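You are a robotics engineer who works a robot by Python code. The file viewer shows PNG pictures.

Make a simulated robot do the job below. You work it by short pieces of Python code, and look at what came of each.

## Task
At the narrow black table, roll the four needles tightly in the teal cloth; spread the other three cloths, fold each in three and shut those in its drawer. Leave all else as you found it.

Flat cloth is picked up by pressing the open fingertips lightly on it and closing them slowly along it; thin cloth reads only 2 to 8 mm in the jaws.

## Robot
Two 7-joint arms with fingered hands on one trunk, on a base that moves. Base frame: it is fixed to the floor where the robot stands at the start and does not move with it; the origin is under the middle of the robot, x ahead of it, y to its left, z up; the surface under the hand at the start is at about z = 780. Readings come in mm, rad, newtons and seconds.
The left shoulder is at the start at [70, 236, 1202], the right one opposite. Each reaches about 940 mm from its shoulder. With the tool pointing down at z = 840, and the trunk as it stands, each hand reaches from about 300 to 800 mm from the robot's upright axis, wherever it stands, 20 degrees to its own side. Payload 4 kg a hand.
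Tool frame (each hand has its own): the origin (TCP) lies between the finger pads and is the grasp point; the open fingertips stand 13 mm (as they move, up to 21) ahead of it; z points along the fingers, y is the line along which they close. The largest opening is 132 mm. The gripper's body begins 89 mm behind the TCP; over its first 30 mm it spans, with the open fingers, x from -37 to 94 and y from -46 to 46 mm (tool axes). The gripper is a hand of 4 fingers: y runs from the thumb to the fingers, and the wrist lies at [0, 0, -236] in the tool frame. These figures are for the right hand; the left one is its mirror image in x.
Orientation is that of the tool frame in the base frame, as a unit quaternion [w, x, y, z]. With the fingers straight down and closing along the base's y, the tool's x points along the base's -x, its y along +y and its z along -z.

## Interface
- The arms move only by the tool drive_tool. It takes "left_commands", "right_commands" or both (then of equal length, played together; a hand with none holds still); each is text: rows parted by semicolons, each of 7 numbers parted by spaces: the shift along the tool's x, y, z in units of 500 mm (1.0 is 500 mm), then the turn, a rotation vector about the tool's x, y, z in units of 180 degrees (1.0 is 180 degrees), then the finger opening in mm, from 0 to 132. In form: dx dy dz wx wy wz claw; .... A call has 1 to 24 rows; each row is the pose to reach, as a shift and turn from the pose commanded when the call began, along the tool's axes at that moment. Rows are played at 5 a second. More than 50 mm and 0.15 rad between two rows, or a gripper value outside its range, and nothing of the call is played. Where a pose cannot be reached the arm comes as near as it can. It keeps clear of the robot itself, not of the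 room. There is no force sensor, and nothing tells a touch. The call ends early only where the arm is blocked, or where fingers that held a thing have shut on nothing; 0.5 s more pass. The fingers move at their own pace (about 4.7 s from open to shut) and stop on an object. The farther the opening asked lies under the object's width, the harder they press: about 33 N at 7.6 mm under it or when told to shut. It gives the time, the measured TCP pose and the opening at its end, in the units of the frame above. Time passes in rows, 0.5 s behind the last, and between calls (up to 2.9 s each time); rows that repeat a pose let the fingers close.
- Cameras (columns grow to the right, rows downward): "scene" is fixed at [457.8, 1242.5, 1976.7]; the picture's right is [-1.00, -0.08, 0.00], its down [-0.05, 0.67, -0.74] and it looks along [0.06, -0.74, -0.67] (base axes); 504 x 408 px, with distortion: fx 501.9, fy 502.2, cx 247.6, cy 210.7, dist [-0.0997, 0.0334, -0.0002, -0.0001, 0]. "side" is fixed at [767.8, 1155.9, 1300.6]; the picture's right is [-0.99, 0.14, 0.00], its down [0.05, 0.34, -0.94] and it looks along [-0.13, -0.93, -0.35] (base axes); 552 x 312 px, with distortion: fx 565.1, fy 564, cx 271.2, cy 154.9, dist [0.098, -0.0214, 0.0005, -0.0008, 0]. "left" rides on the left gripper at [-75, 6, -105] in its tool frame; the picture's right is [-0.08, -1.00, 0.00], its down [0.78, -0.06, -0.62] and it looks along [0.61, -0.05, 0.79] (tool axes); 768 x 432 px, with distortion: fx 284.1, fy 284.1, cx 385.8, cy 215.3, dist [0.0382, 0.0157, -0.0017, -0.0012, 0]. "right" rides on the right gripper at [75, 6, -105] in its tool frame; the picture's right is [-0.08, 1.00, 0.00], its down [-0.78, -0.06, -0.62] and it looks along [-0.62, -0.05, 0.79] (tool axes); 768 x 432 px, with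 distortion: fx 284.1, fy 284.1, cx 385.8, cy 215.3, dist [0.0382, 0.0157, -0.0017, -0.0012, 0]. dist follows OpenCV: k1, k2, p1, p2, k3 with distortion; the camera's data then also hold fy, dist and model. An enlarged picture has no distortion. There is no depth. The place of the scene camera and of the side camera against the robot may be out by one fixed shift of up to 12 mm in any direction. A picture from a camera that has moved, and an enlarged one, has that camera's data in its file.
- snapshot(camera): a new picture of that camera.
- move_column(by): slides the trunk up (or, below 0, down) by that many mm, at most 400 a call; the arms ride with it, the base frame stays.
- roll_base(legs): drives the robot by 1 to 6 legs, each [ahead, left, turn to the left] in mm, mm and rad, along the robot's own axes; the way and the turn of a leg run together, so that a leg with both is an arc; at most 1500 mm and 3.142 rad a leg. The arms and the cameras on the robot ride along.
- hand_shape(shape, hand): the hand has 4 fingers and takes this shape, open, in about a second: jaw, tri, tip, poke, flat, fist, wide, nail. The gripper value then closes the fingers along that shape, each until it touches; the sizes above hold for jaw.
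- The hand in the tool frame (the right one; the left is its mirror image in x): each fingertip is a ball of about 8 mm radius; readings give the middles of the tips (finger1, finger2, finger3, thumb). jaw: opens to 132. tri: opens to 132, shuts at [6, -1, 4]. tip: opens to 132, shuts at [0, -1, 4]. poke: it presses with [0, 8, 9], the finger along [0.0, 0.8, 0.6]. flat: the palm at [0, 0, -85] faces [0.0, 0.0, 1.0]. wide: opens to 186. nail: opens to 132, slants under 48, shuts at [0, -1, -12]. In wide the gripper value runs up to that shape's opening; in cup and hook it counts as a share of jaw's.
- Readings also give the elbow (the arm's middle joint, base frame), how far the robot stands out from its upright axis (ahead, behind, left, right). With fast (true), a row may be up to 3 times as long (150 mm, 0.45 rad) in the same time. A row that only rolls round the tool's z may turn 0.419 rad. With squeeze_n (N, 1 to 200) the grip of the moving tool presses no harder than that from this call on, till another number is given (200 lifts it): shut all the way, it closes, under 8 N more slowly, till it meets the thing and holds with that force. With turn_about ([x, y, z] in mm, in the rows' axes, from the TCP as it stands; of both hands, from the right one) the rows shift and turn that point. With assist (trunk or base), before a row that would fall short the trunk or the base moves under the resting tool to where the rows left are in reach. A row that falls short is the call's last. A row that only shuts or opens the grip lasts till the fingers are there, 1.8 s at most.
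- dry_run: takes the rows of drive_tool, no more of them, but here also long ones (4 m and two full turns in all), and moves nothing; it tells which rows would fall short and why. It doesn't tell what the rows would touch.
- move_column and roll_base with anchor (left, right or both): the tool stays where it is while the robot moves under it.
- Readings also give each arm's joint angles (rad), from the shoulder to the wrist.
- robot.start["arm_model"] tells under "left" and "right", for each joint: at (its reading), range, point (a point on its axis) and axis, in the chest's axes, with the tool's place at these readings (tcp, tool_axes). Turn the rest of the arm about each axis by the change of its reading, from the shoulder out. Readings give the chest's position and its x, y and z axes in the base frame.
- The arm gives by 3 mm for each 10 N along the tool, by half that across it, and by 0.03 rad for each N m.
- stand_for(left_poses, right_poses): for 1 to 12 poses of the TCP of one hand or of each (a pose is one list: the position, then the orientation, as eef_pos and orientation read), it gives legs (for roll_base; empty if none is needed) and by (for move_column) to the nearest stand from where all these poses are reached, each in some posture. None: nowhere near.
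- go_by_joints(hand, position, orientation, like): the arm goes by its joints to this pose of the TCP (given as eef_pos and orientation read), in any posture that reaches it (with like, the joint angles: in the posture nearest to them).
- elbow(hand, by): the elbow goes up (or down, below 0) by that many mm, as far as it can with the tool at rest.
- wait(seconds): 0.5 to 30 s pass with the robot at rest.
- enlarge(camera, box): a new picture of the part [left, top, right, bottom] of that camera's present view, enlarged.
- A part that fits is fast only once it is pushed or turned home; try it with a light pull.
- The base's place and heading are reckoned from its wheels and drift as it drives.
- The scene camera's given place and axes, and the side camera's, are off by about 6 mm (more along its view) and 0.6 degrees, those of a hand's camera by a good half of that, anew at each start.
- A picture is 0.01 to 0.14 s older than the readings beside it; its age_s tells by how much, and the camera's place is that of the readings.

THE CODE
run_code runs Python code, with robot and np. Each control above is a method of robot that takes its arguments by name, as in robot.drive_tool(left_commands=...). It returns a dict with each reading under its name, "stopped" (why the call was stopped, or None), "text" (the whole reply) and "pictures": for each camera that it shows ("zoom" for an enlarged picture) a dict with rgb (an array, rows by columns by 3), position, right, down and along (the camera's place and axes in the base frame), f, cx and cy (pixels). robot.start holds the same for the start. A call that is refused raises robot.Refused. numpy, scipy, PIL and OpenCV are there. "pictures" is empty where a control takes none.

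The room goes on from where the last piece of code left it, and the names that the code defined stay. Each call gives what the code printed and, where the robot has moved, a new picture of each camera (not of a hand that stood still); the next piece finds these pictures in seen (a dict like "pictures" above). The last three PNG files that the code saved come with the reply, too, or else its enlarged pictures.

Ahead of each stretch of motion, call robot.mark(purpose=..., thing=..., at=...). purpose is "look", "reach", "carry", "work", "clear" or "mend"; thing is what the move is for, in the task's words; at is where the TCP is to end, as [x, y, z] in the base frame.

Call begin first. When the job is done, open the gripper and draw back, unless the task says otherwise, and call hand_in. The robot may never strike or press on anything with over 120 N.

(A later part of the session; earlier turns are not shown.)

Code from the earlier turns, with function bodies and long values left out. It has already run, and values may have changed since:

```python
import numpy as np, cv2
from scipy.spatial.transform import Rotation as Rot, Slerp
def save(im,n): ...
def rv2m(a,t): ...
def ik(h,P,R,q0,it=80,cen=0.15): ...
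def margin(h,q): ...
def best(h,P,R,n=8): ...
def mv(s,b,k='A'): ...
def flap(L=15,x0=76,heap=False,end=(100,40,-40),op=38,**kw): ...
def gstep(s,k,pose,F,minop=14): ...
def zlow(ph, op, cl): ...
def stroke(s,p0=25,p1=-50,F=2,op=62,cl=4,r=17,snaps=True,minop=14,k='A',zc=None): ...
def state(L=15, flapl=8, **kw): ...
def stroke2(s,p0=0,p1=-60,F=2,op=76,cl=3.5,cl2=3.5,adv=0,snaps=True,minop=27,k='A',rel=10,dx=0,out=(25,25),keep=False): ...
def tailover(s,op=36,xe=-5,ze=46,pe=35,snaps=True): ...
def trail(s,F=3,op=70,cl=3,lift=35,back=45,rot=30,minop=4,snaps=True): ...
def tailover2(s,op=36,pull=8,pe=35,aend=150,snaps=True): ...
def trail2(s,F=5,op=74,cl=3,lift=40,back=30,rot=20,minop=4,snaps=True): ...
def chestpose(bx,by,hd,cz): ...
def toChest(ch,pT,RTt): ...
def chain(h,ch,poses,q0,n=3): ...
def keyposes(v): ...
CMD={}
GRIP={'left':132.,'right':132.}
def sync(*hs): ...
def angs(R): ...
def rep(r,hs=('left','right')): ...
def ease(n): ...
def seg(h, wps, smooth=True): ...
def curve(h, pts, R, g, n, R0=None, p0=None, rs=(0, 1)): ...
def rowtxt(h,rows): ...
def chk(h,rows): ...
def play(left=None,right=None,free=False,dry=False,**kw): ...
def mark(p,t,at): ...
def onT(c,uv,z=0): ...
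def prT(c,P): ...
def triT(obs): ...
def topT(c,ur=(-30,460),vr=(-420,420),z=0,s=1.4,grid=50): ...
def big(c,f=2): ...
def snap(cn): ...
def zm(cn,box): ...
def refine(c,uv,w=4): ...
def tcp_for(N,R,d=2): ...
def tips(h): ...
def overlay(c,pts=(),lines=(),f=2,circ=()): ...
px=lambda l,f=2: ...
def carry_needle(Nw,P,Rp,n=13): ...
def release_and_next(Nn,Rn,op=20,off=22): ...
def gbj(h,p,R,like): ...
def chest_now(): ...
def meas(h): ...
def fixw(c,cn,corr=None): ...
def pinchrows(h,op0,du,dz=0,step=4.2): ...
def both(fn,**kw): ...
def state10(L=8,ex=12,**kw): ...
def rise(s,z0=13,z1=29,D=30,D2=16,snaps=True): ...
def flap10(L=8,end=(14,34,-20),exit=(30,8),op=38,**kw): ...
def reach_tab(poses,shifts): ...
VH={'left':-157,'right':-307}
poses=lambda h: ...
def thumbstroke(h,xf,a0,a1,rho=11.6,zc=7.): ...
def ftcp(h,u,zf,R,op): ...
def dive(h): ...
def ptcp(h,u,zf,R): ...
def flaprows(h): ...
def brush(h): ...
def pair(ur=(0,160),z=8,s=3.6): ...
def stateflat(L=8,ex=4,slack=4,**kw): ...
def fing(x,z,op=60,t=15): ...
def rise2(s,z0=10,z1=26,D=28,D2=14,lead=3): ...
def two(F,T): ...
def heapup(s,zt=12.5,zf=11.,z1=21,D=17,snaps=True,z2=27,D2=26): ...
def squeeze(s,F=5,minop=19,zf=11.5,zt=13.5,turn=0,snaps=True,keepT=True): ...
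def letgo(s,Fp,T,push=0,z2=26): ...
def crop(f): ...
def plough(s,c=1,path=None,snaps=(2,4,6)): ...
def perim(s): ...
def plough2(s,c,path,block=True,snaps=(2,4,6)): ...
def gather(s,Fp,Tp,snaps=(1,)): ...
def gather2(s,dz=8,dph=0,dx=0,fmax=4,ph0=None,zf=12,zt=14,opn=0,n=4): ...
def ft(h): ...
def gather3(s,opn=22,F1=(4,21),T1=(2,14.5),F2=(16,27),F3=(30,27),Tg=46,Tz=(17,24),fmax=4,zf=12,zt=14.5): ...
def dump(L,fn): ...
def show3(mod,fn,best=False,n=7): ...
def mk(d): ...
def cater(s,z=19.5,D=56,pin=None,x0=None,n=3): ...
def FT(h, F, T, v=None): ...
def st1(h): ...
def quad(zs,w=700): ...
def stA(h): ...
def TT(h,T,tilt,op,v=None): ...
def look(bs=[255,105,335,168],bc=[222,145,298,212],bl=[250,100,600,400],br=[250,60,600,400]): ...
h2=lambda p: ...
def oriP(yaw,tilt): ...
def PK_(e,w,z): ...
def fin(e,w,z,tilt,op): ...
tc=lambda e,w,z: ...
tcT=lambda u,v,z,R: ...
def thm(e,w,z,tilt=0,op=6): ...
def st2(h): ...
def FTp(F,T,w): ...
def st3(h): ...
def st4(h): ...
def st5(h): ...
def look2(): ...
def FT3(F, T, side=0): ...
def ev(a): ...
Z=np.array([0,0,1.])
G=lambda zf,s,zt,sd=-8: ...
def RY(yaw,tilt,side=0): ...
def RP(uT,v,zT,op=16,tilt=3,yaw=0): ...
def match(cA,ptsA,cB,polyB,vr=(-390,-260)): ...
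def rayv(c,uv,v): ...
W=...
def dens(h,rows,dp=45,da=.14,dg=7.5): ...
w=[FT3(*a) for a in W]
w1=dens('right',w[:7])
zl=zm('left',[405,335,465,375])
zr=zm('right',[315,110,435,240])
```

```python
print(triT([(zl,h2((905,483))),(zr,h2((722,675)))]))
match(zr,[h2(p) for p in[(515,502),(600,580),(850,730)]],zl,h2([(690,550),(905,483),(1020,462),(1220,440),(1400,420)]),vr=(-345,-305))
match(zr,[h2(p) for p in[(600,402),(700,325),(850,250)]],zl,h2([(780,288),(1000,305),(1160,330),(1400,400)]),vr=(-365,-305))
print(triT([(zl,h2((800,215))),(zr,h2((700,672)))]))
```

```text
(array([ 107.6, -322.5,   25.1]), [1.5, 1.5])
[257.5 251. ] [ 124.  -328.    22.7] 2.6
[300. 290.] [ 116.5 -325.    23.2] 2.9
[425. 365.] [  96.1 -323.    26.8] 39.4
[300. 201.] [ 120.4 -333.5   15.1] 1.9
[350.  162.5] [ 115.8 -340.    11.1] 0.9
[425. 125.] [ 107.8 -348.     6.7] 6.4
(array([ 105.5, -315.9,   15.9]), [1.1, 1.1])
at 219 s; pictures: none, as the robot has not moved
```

```python
W=[((71,-351,27),(124,-317,20.5)),((71,-351,27),(120,-321,20)),((71,-351,27),(115.5,-325,20.3)),((71,-351,27),(111,-329,21.5)),((71,-351,27),(106,-332,23.5)),((71,-351,27.5),(101,-335,25.5)),((71,-351,28),(98,-337,27))]
w=dens('right',[FT3(*a) for a in W]);print([round(x[2],1) for x in w])
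mark('work','teal cloth, right corner',w[-1][0]);play(right=w,squeeze_n=12)
print(tips('right').round(1))
zl=zm('left',[375,270,480,385]);zr=zm('right',[280,70,480,270])
save(quad([zl,zr,zm('side',[258,112,310,160]),zm('scene',[236,150,290,200])]),'z.png')
```

```text
[np.float64(45.3), np.float64(39.9), np.float64(34.0), np.float64(28.0), np.float64(22.0), np.float64(16.0), np.float64(12.4)]
right t=220.7 [  84.4 -343.9   32.5] {'tilt': -3.1, 'side': -1.6, 'yaw': -152.6} open 14.3 err [0.5 0.4 0.4] q [ 1.86  0.39 -2.15  1.88 -1.09  0.16 -0.85]
[[  82.  -371.3   29.8]
 [  73.8 -349.8   29.4]
 [  61.7 -330.5   29.2]
 [  96.  -338.1   29.2]]
at 221 s; pictures: scene, right, side, z.png
```

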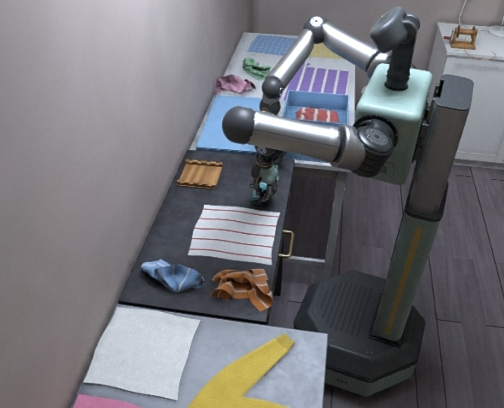

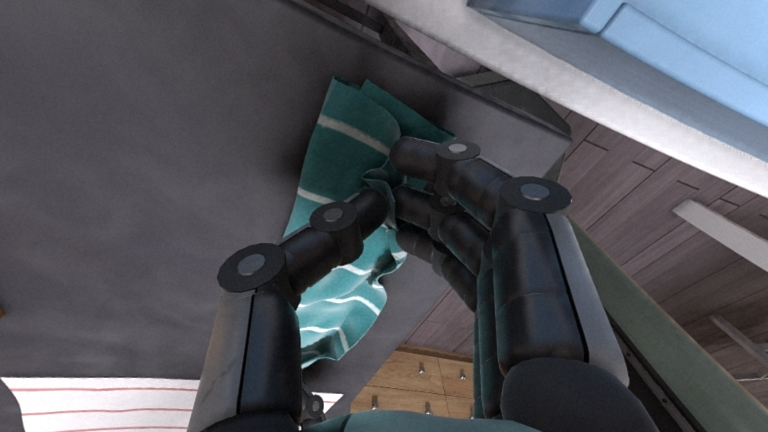

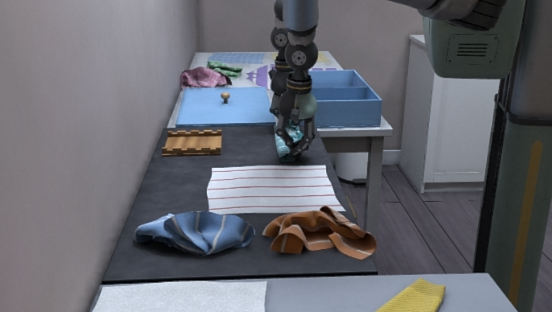

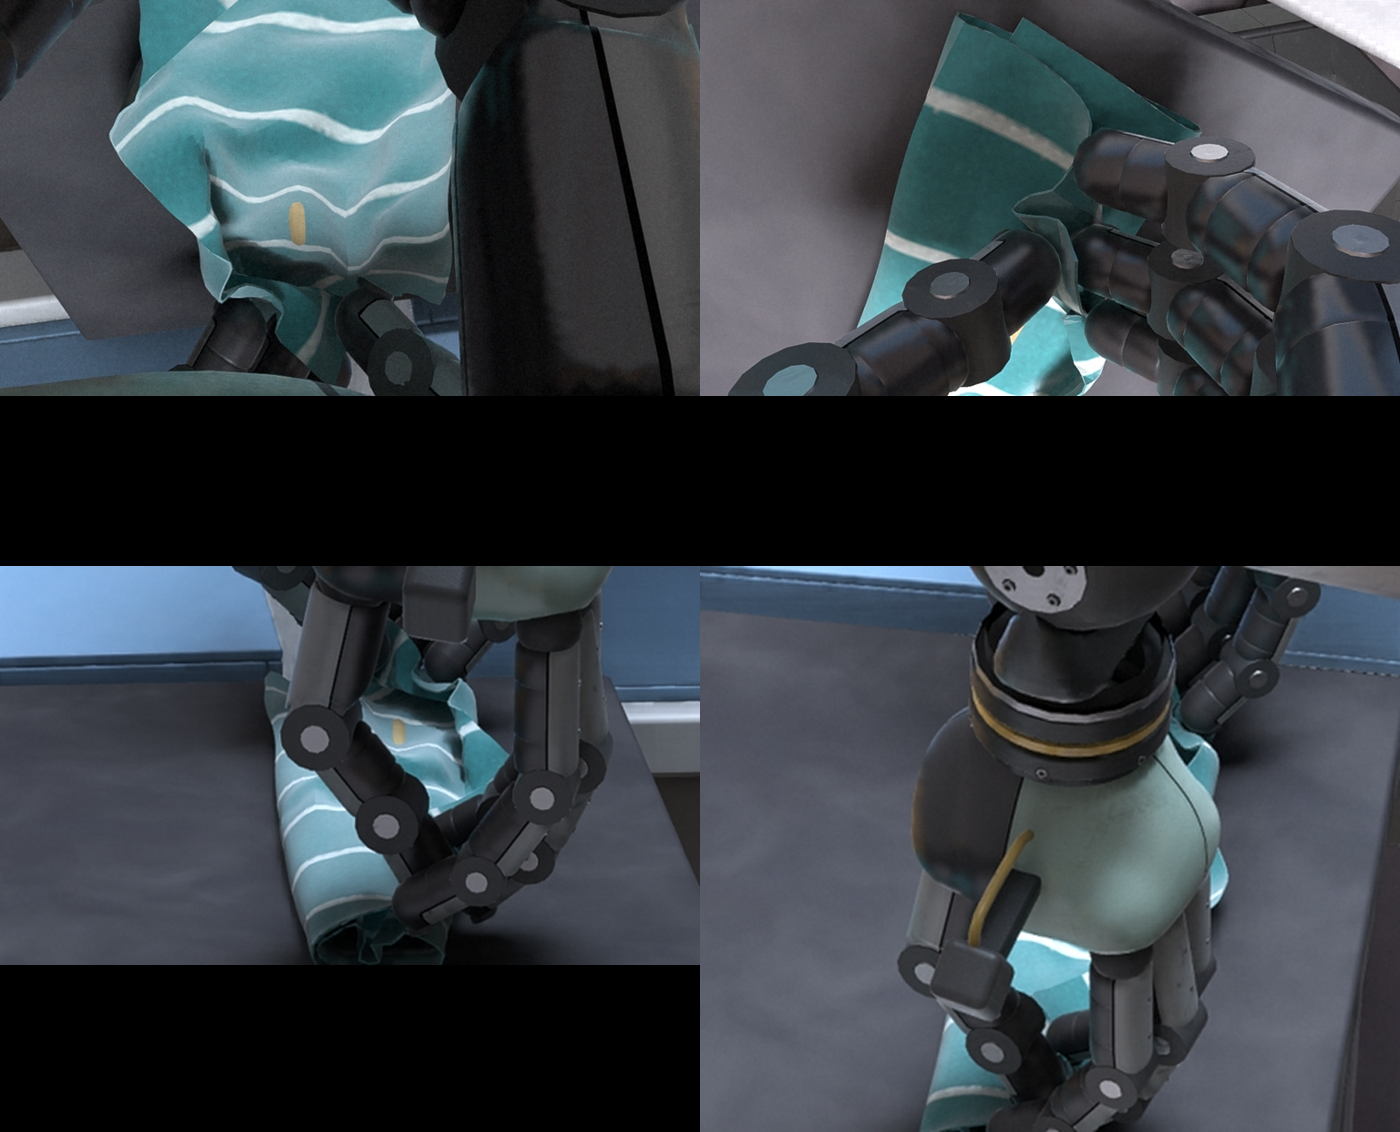

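```python
Rr=RY(8,2,0);Rl=RY(-8,2,-2)
r=curve('right',[tcT(76,-349,33,Rr),tcT(62,-355,27,Rr)],Rr,GRIP['right'],8)
l=curve('left',[tcT(85,-117,29,Rl),tcT(77,-115,26,Rl)],Rl,0,8)
mark('work','teal cloth',r[-1][0]);play(left=l,right=r,squeeze_n=12)
for h in VH: print(tips(h).round(1))
save(quad([zm('left',[280,100,520,385]),zm('right',[250,40,500,380]),zm('side',[258,112,315,166]),zm('scene',[236,150,290,209])]),'z.png')
cl=snap('left');cr=snap('right')
save(np.hstack([topT(cl,(20,180),(-330,-60),14,2.8,10),topT(cr,(20,180),(-410,-140),14,2.8,10)]),'pair.png')
```

```text
left t=222.9 [  75.4 -115.1   30.7] {'tilt': 1.6, 'side': -2.2, 'yaw': 172.0} open 0.0 err [-0.5 -0.4 -0.3] q [ 1.87  0.42 -2.14  2.15 -1.03 -0.05  0.18]
right t=222.9 [  61.4 -355.2   32.3] {'tilt': 2.0, 'side': 0.5, 'yaw': -171.8} open 6.8 err [ 0.6 -0.   0.3] q [ 1.85  0.53 -2.12  2.05 -1.09  0.   -0.49]
[[  80.7  -92.2   27.5]
 [  63.3 -114.2   23.6]
 [  74.  -138.    28.8]
 [  77.7 -116.    28.1]]
[[  53.1 -379.9   26.9]
 [  53.8 -356.7   27. ]
 [  46.6 -334.6   27.8]
 [  73.6 -353.    29.4]]
at 223 s; pictures: scene, right, left, side, z.png, pair.png
```

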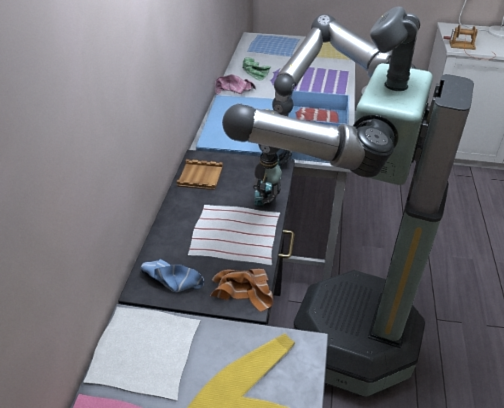

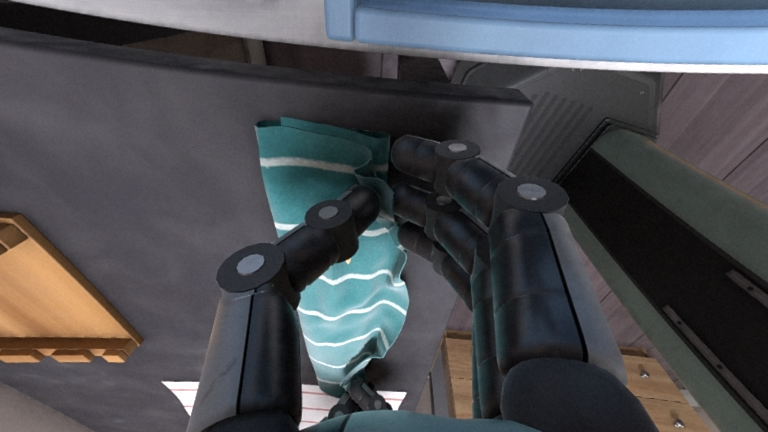

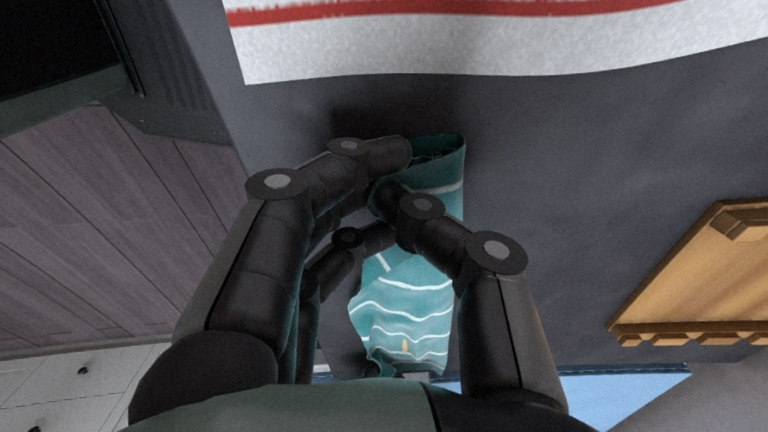

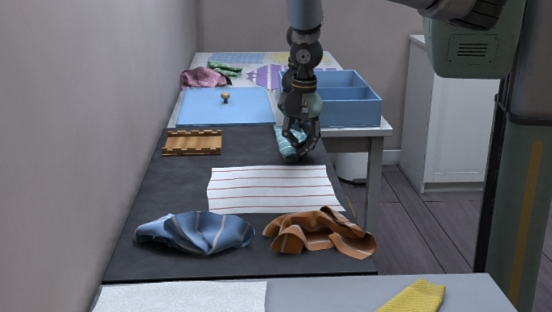

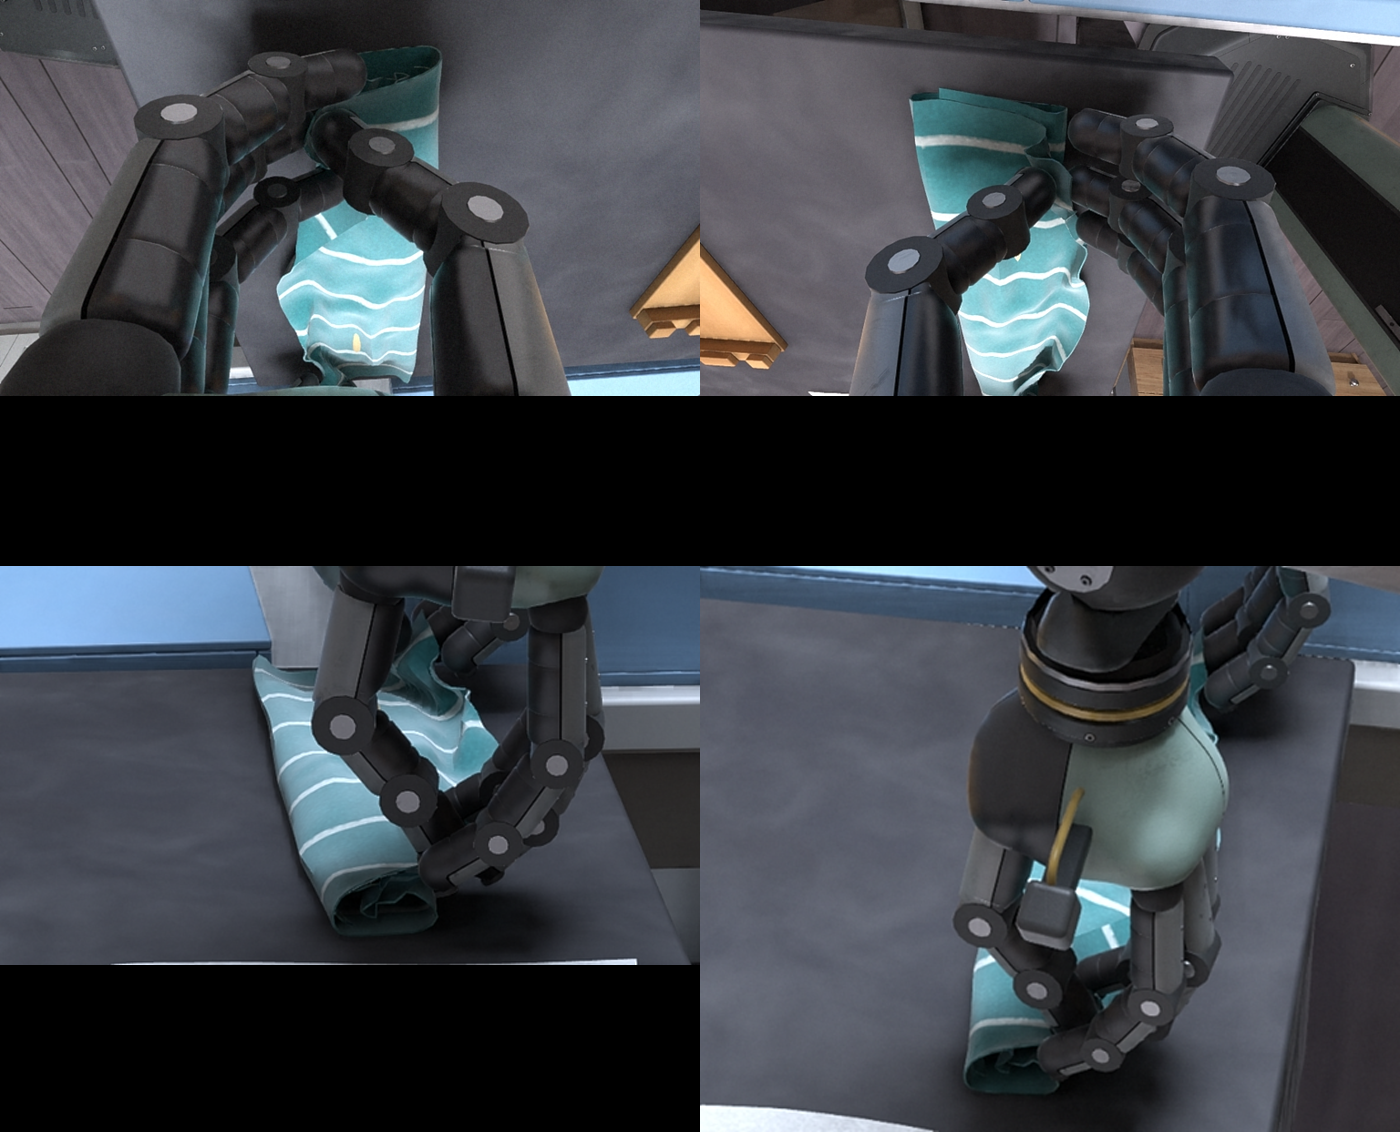

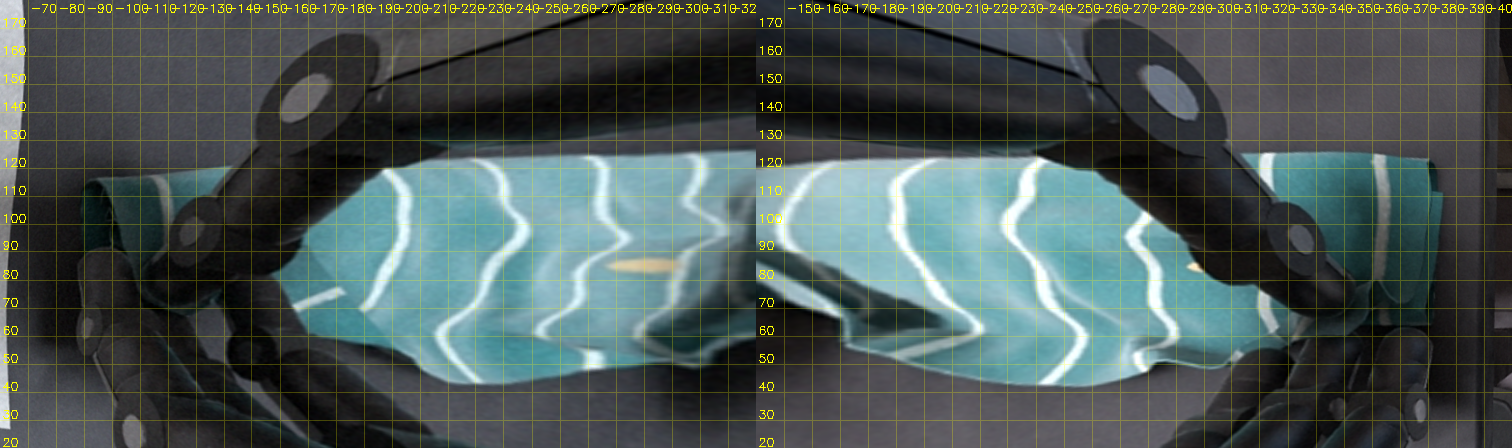

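```python
def TP(T,yaw,tilt,op,side=0):
    R=RY(yaw,tilt,side);return np.array(T,float)-R@np.array([0,-10-op/2,4.]),R,op
l=[TP((84,-116,29),-8,2,14),TP((82,-116,29),-7,1,18),TP((79,-116,30),-6,0,23),TP((75,-116,30),-4,-1,28),TP((70,-116,29),-2,-2,30),TP((65,-116,27),0,-3,30),TP((61,-116,23),0,-4,30)]
r=[TP((75,-353,29),8,2,18),TP((73,-353,29),7,1,22),TP((70,-353,28),6,0,26),TP((66,-353,27),4,-1,30),TP((61,-353,25),2,-2,30),TP((56,-353,22),0,-3,30),TP((52,-353,19),0,-4,30)]
print(chk('left',l),chk('right',r))
mark('work','teal cloth',r[-1][0]);play(left=l,right=r,squeeze_n=12)
for h in VH: print(tips(h).round(1))
def look3():
    save(quad([zm('left',[330,90,560,385]),zm('right',[200,60,450,380]),zm('side',[262,118,318,168]),zm('scene',[240,155,292,211])]),'z.png')
    cl=snap('left');cr=snap('right')
    save(np.hstack([topT(cl,(10,170),(-330,-60),14,2.8,10),topT(cr,(10,170),(-410,-140),14,2.8,10)]),'pair.png')
look3()
```

```text
[9.003 0.039] [6.055 0.039]
left t=224.6 [  35.5 -116.1   28.6] {'tilt': -3.8, 'side': -0.2, 'yaw': -179.9} open 29.2 err [-0.8 -0.1 -0.1] q [ 1.84  0.38 -2.11  2.18 -1.04  0.03  0.38]
right t=224.6 [  28.5 -353.    24.7] {'tilt': -3.8, 'side': -0.2, 'yaw': 179.8} open 29.7 err [ 1.2  0.  -0. ] q [ 1.83  0.52 -2.12  2.06 -1.12  0.07 -0.32]
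[[  14.   -93.    24.3]
 [  11.6 -116.5   25.5]
 [  13.9 -139.2   24.9]
 [  59.8 -115.8   23. ]]
[[   5.  -375.4   21.2]
 [   5.4 -353.    21.4]
 [   4.8 -330.1   20.4]
 [  53.4 -353.6   18.8]]
at 225 s; pictures: scene, right, left, side, z.png, pair.png
```

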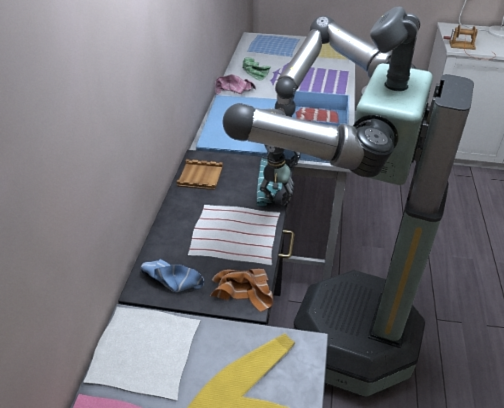

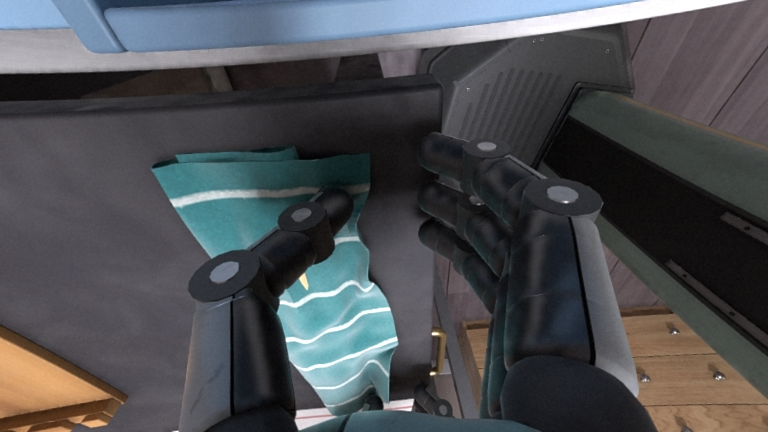

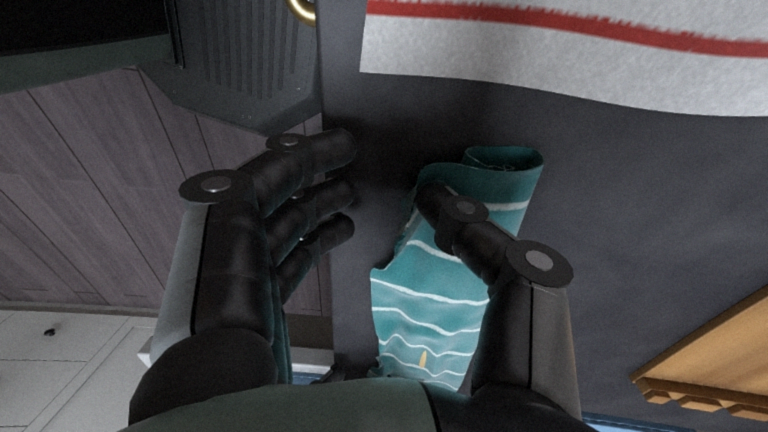

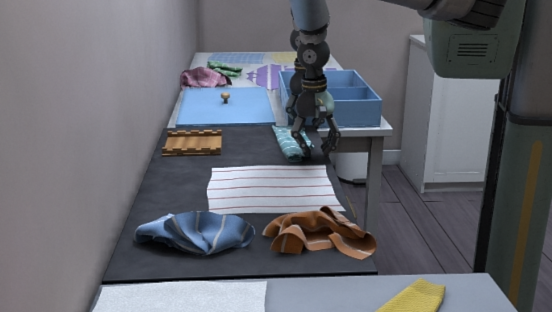

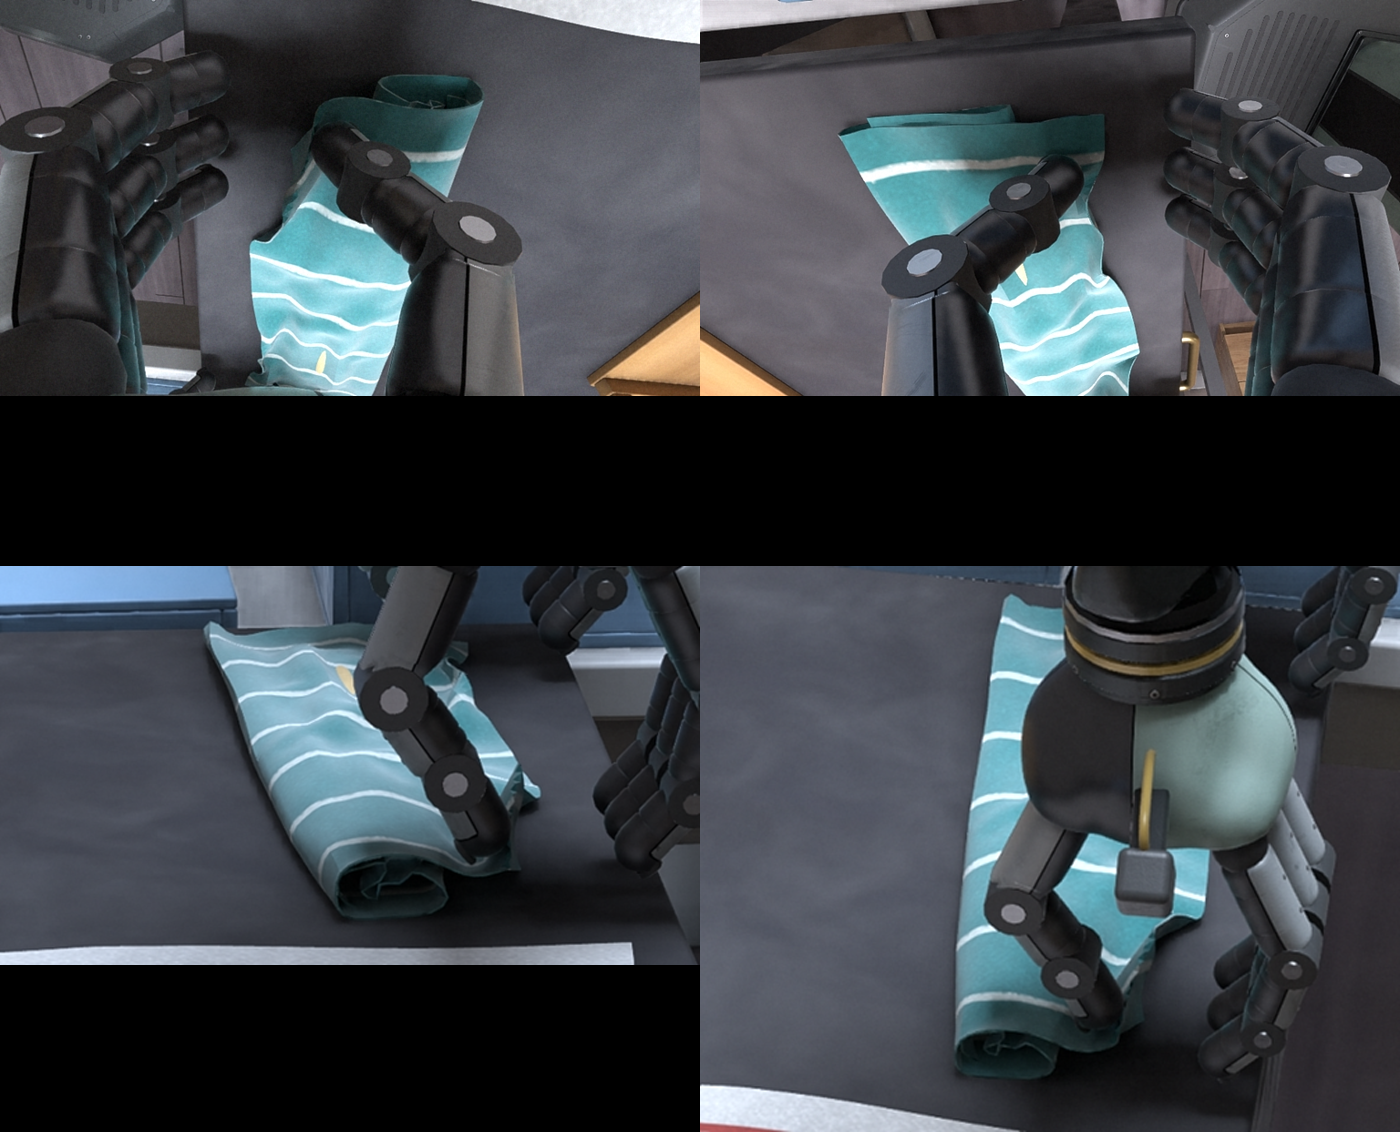

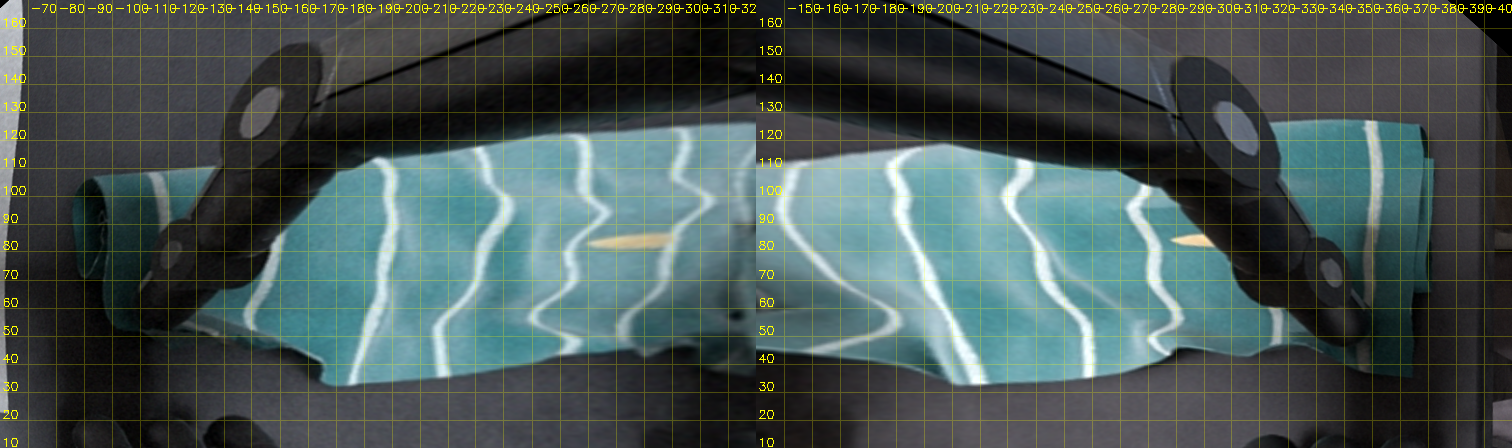

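```python
pl,Rl,ol=FT3((54,-160,14),(128,-160,14.5));pr,Rr,orr=FT3((52,-312,14),(142,-312,14.5))
l=curve('left',[np.array([40,-120,47.]),np.array([72,-146,56.]),pl+Z*20,pl],Rl,ol,13)
r=curve('right',[np.array([35,-350,43.]),np.array([74,-326,54.]),pr+Z*20,pr],Rr,orr,13)
print(chk('left',l),chk('right',r),ol,orr)
mark('reach','teal cloth, roll',pr);play(left=l,right=r,squeeze_n=7)
for h in VH: print(tips(h).round(1))
def look4():
    save(quad([zm('left',[280,60,520,385]),zm('right',[260,40,500,380]),zm('side',[262,118,318,168]),zm('scene',[240,155,292,211])]),'z.png')
    cl=snap('left');cr=snap('right')
    save(np.hstack([topT(cl,(10,170),(-330,-60),14,2.8,10),topT(cr,(10,170),(-410,-140),14,2.8,10)]),'pair.png')
look4()
```

```text
[12.235  0.005] [12.843  0.005] 55.99493225890539 71.99583323687825
left t=227.5 [  89.4 -159.8   18.7] {'tilt': -0.2, 'side': -0.3, 'yaw': -179.9} open 55.1 err [-0.6  0.2 -0.1] q [ 1.82  0.27 -2.11  1.96 -1.04  0.05  0.3 ]
right t=227.5 [  96.9 -311.5   18.5] {'tilt': -0.2, 'side': -0.1, 'yaw': 179.9} open 71.8 err [ 0.8  0.5 -0.3] q [ 1.78  0.36 -2.08  1.85 -1.1   0.07 -0.35]
[[  53.9 -136.5   13.9]
 [  54.5 -159.6   13.5]
 [  53.5 -183.7   13.8]
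 [ 126.9 -160.1   13.6]]
[[  52.7 -334.3   13.6]
 [  52.7 -311.3   12.5]
 [  54.7 -287.8   13.5]
 [ 142.1 -312.1   14.3]]
at 228 s; pictures: scene, right, left, side, z.png, pair.png
```

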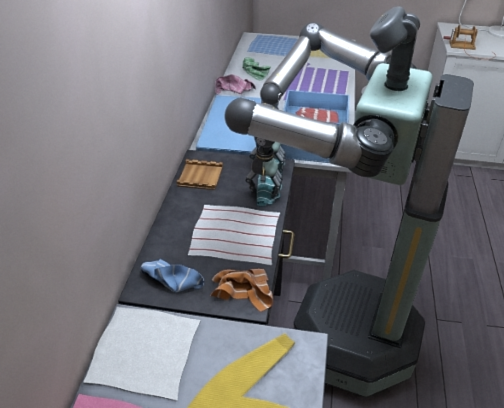

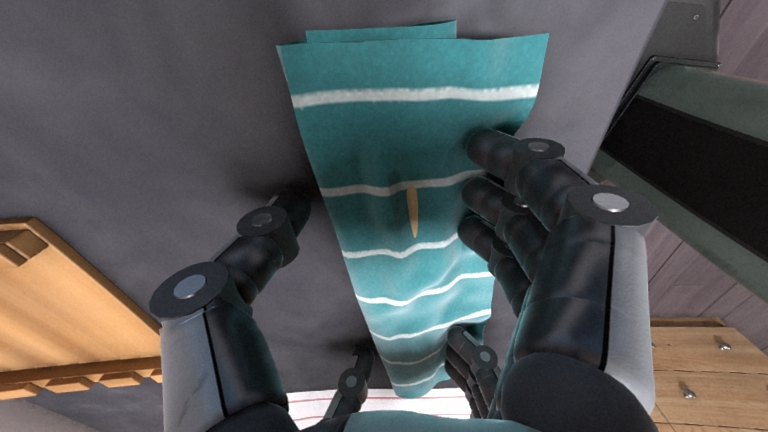

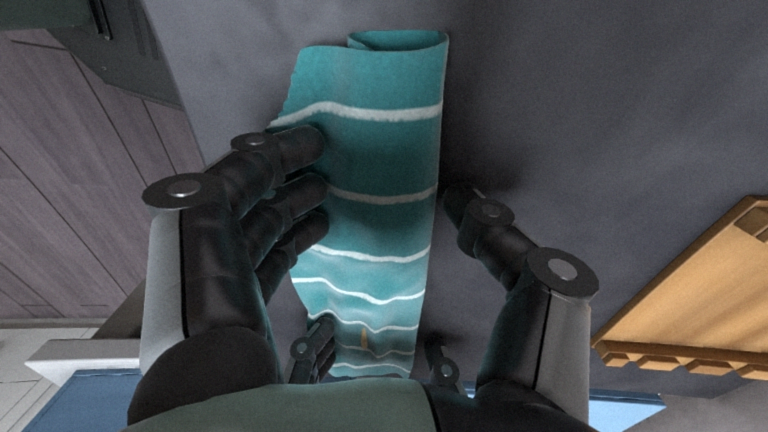

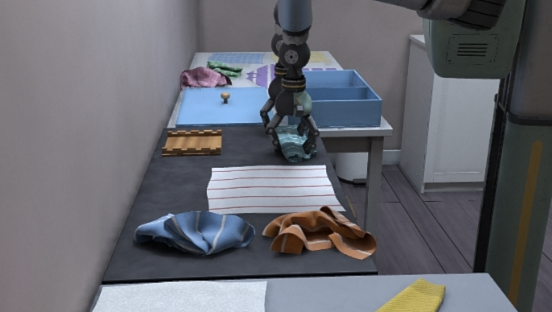

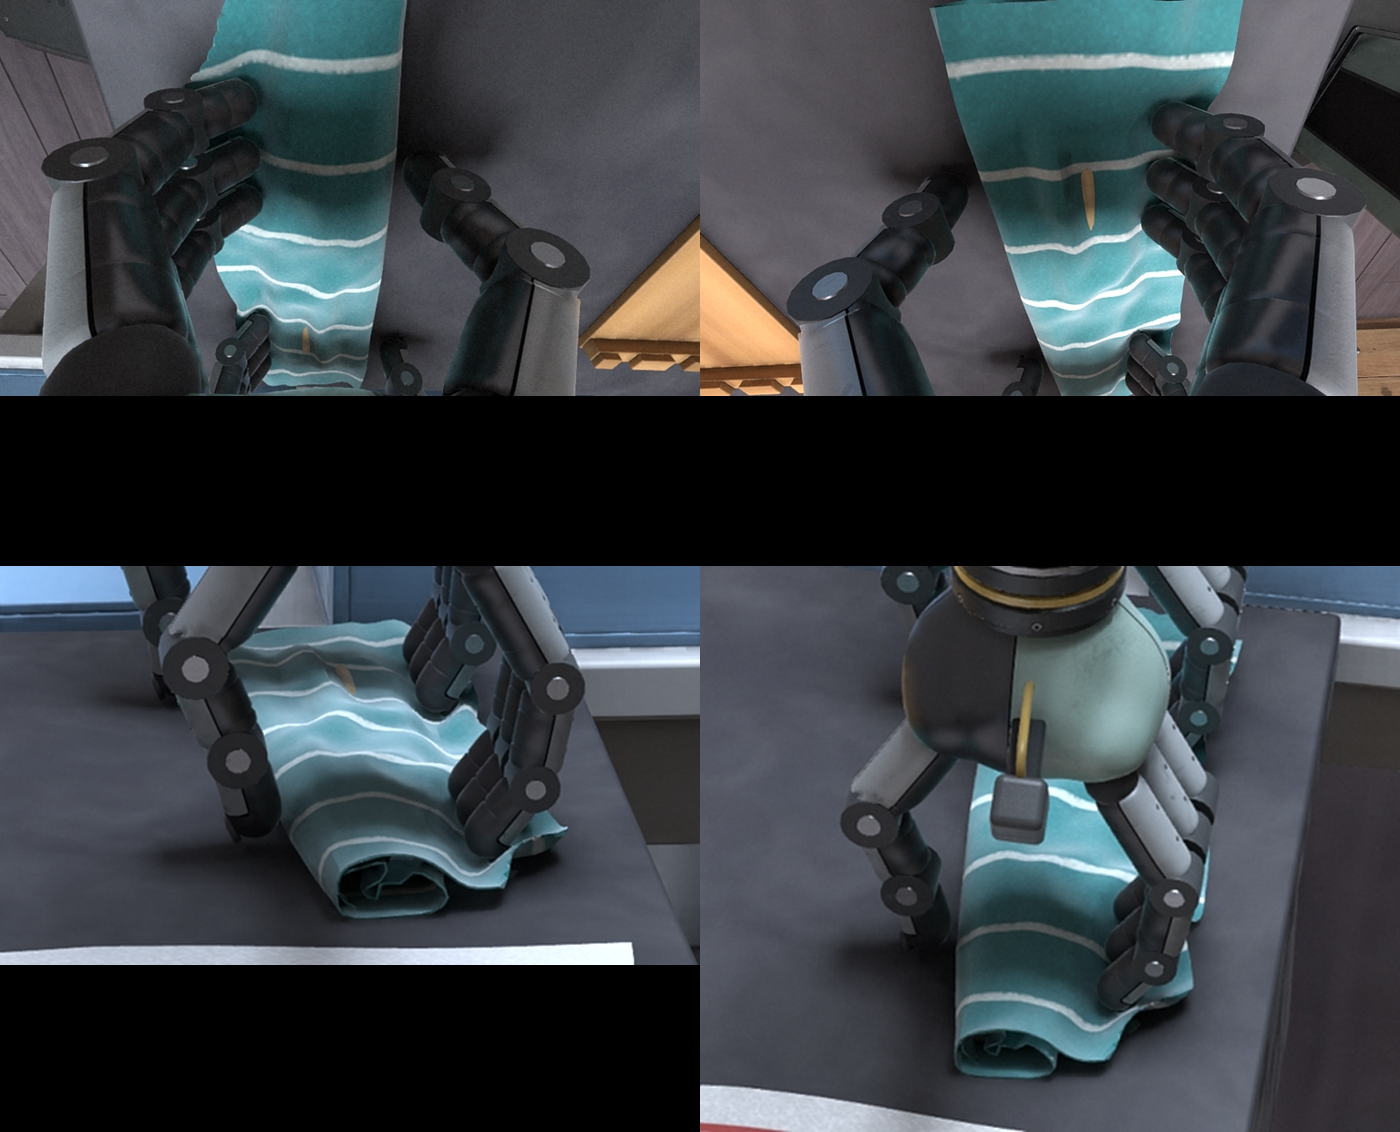

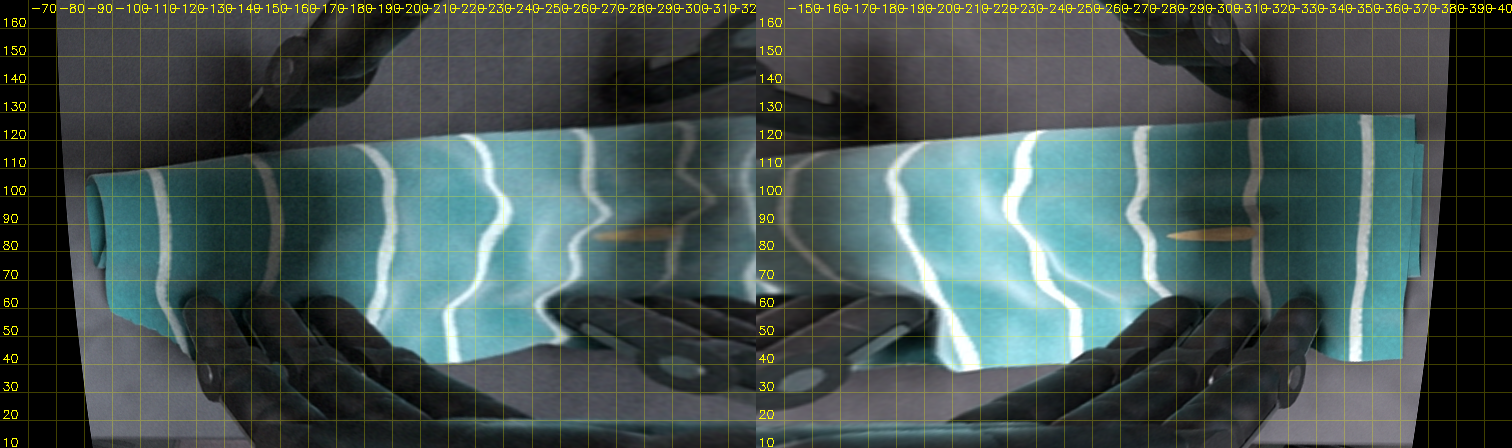

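```python
n=9
l=[FT3((54,-160,14),(128+(101-128)*(i+1)/n,-160,14)) for i in range(n)]
r=[FT3((52+2*(i+1)/n,-312,14),(142+(101-142)*(i+1)/n,-312,14)) for i in range(n)]
mark('work','teal cloth, roll',r[-1][0]);play(left=l,right=r,squeeze_n=7)
for h in VH: print(tips(h).round(1))
look4()
```

```text
left t=229.9 [  76.4 -160.2   20.6] {'tilt': -0.9, 'side': -0.1, 'yaw': -179.9} open 26.2 err [-0.2 -0.2  2.1] q [ 1.82  0.27 -2.1   1.99 -1.05  0.05  0.34]
right t=229.9 [  77.7 -311.4   19.8] {'tilt': -1.1, 'side': -0.2, 'yaw': 179.9} open 32.1 err [1.1 0.6 1.3] q [ 1.8   0.37 -2.09  1.91 -1.1   0.08 -0.31]
[[  56.2 -136.4   16.4]
 [  56.8 -160.4   15.8]
 [  56.5 -182.8   16.5]
 [  94.4 -159.5   18.1]]
[[  55.7 -334.3   16.8]
 [  54.8 -311.1   15. ]
 [  54.8 -288.5   14.7]
 [ 101.1 -311.3   16.8]]
at 231 s; pictures: scene, right, left, side, z.png, pair.png
```

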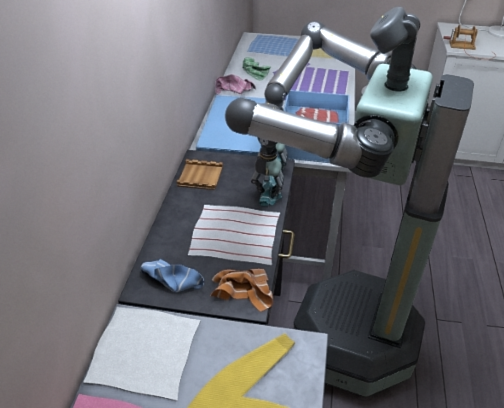

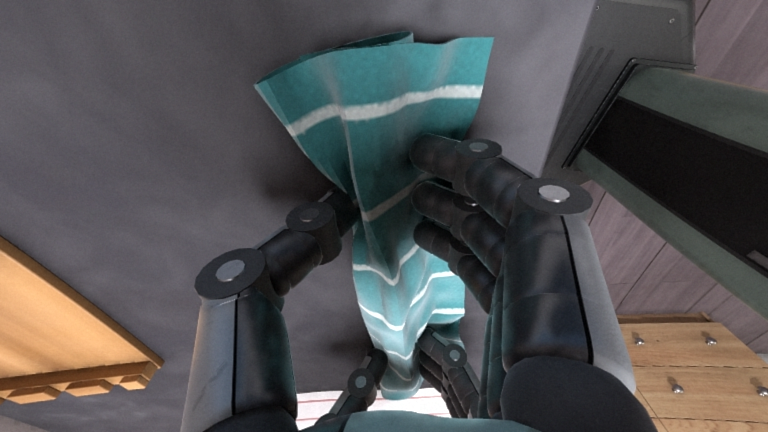

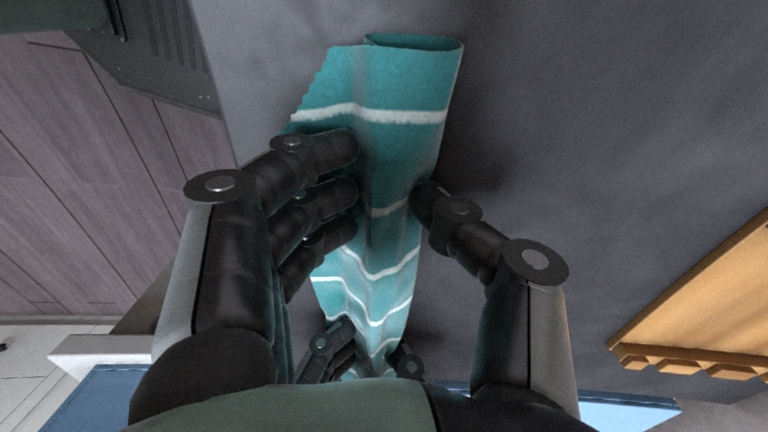

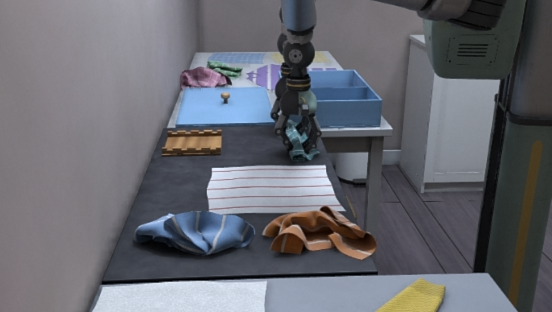

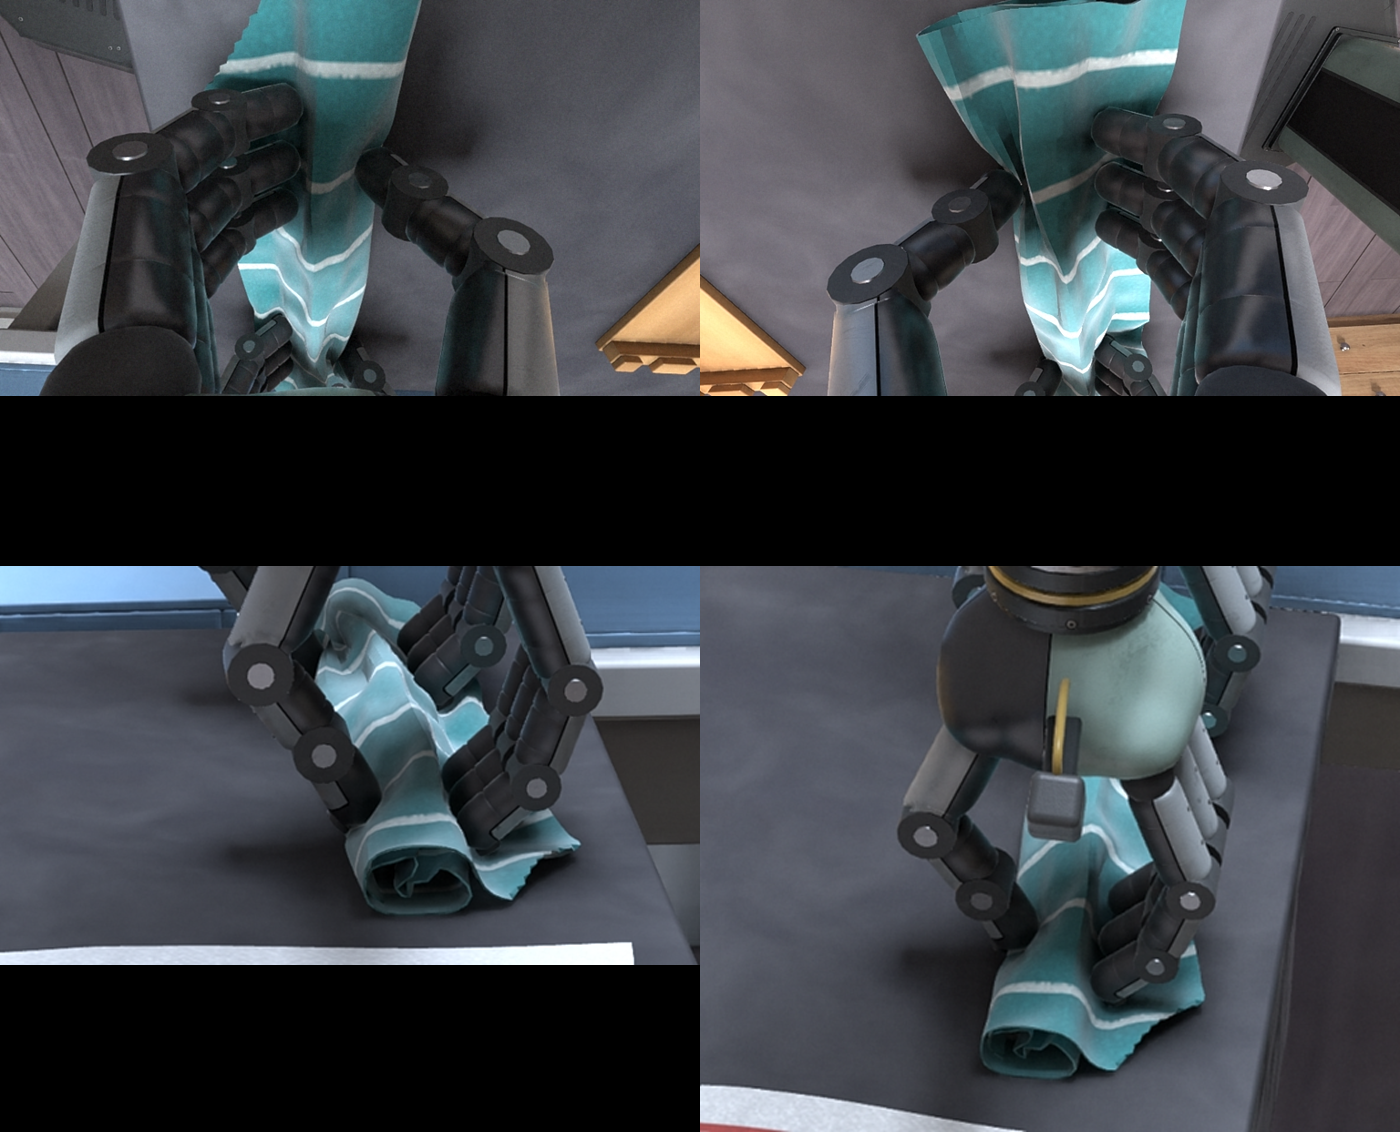

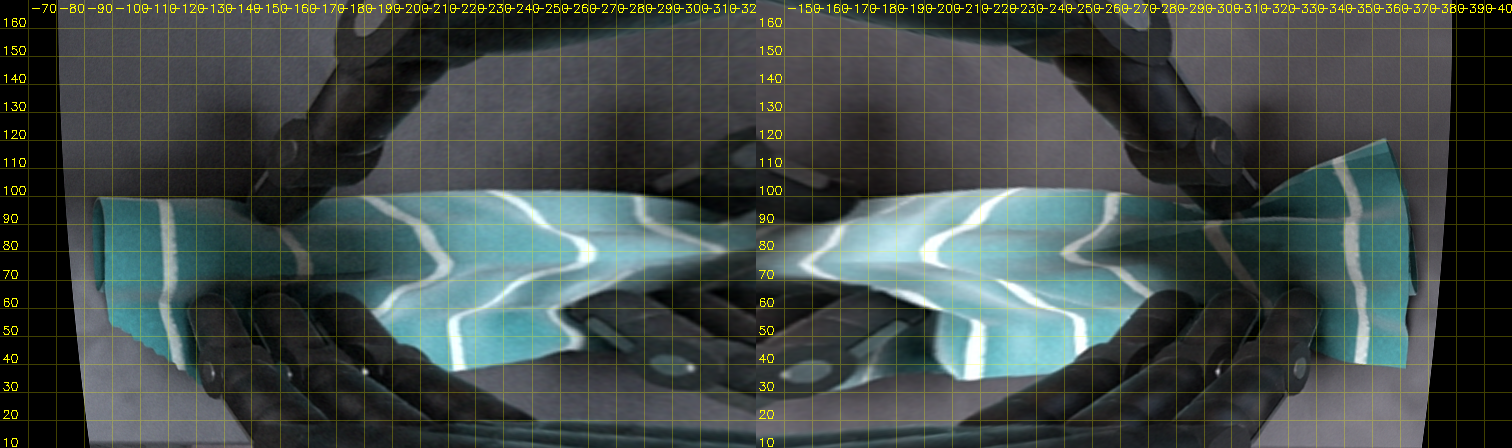

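```python
def PPt(u,v,z,tilt,op,yaw=0):
    R=RY(yaw,tilt);return tcT(u,v,z,R),R,op
def rows(v): return [PPt(77,v,16,0,23),PPt(77,v,17,0,18),PPt(77,v,18,0,13),PPt(77,v,18.5,0,13),PPt(77,v,20,0,13),PPt(78,v,24,2,13),PPt(80,v,30,5,13),PPt(83,v,36,9,13),PPt(86,v,41,13,13),PPt(89,v,45,17,13),PPt(91,v,47,20,13)]
l=rows(-160);r=rows(-312)
mark('work','teal cloth, roll',r[-1][0]);play(left=l,right=r,squeeze_n=7)
for h in VH: print(tips(h).round(1))
look4()
```

```text
left t=233.9 [  87.7 -160.5   52.1] {'tilt': 20.2, 'side': -0.4, 'yaw': -179.8} open 12.7 err [-0.7 -0.5  0.7] q [ 1.92  0.12 -2.11  2.19 -1.18 -0.27  0.67]
right t=233.9 [  88.7 -311.8   51. ] {'tilt': 20.1, 'side': -0.0, 'yaw': -179.9} open 11.1 err [ 0.3  0.2 -0.4] q [ 1.85  0.46 -2.09  2.2  -1.06 -0.37 -0.15]
[[  76.1 -137.8   42.3]
 [  75.9 -160.5   42.6]
 [  77.1 -182.9   42. ]
 [ 103.1 -160.8   54.2]]
[[  79.5 -334.7   42. ]
 [  79.3 -310.9   42.7]
 [  78.3 -289.4   41.9]
 [ 102.9 -312.3   52.8]]
at 235 s; pictures: scene, right, left, side, z.png, pair.png
```

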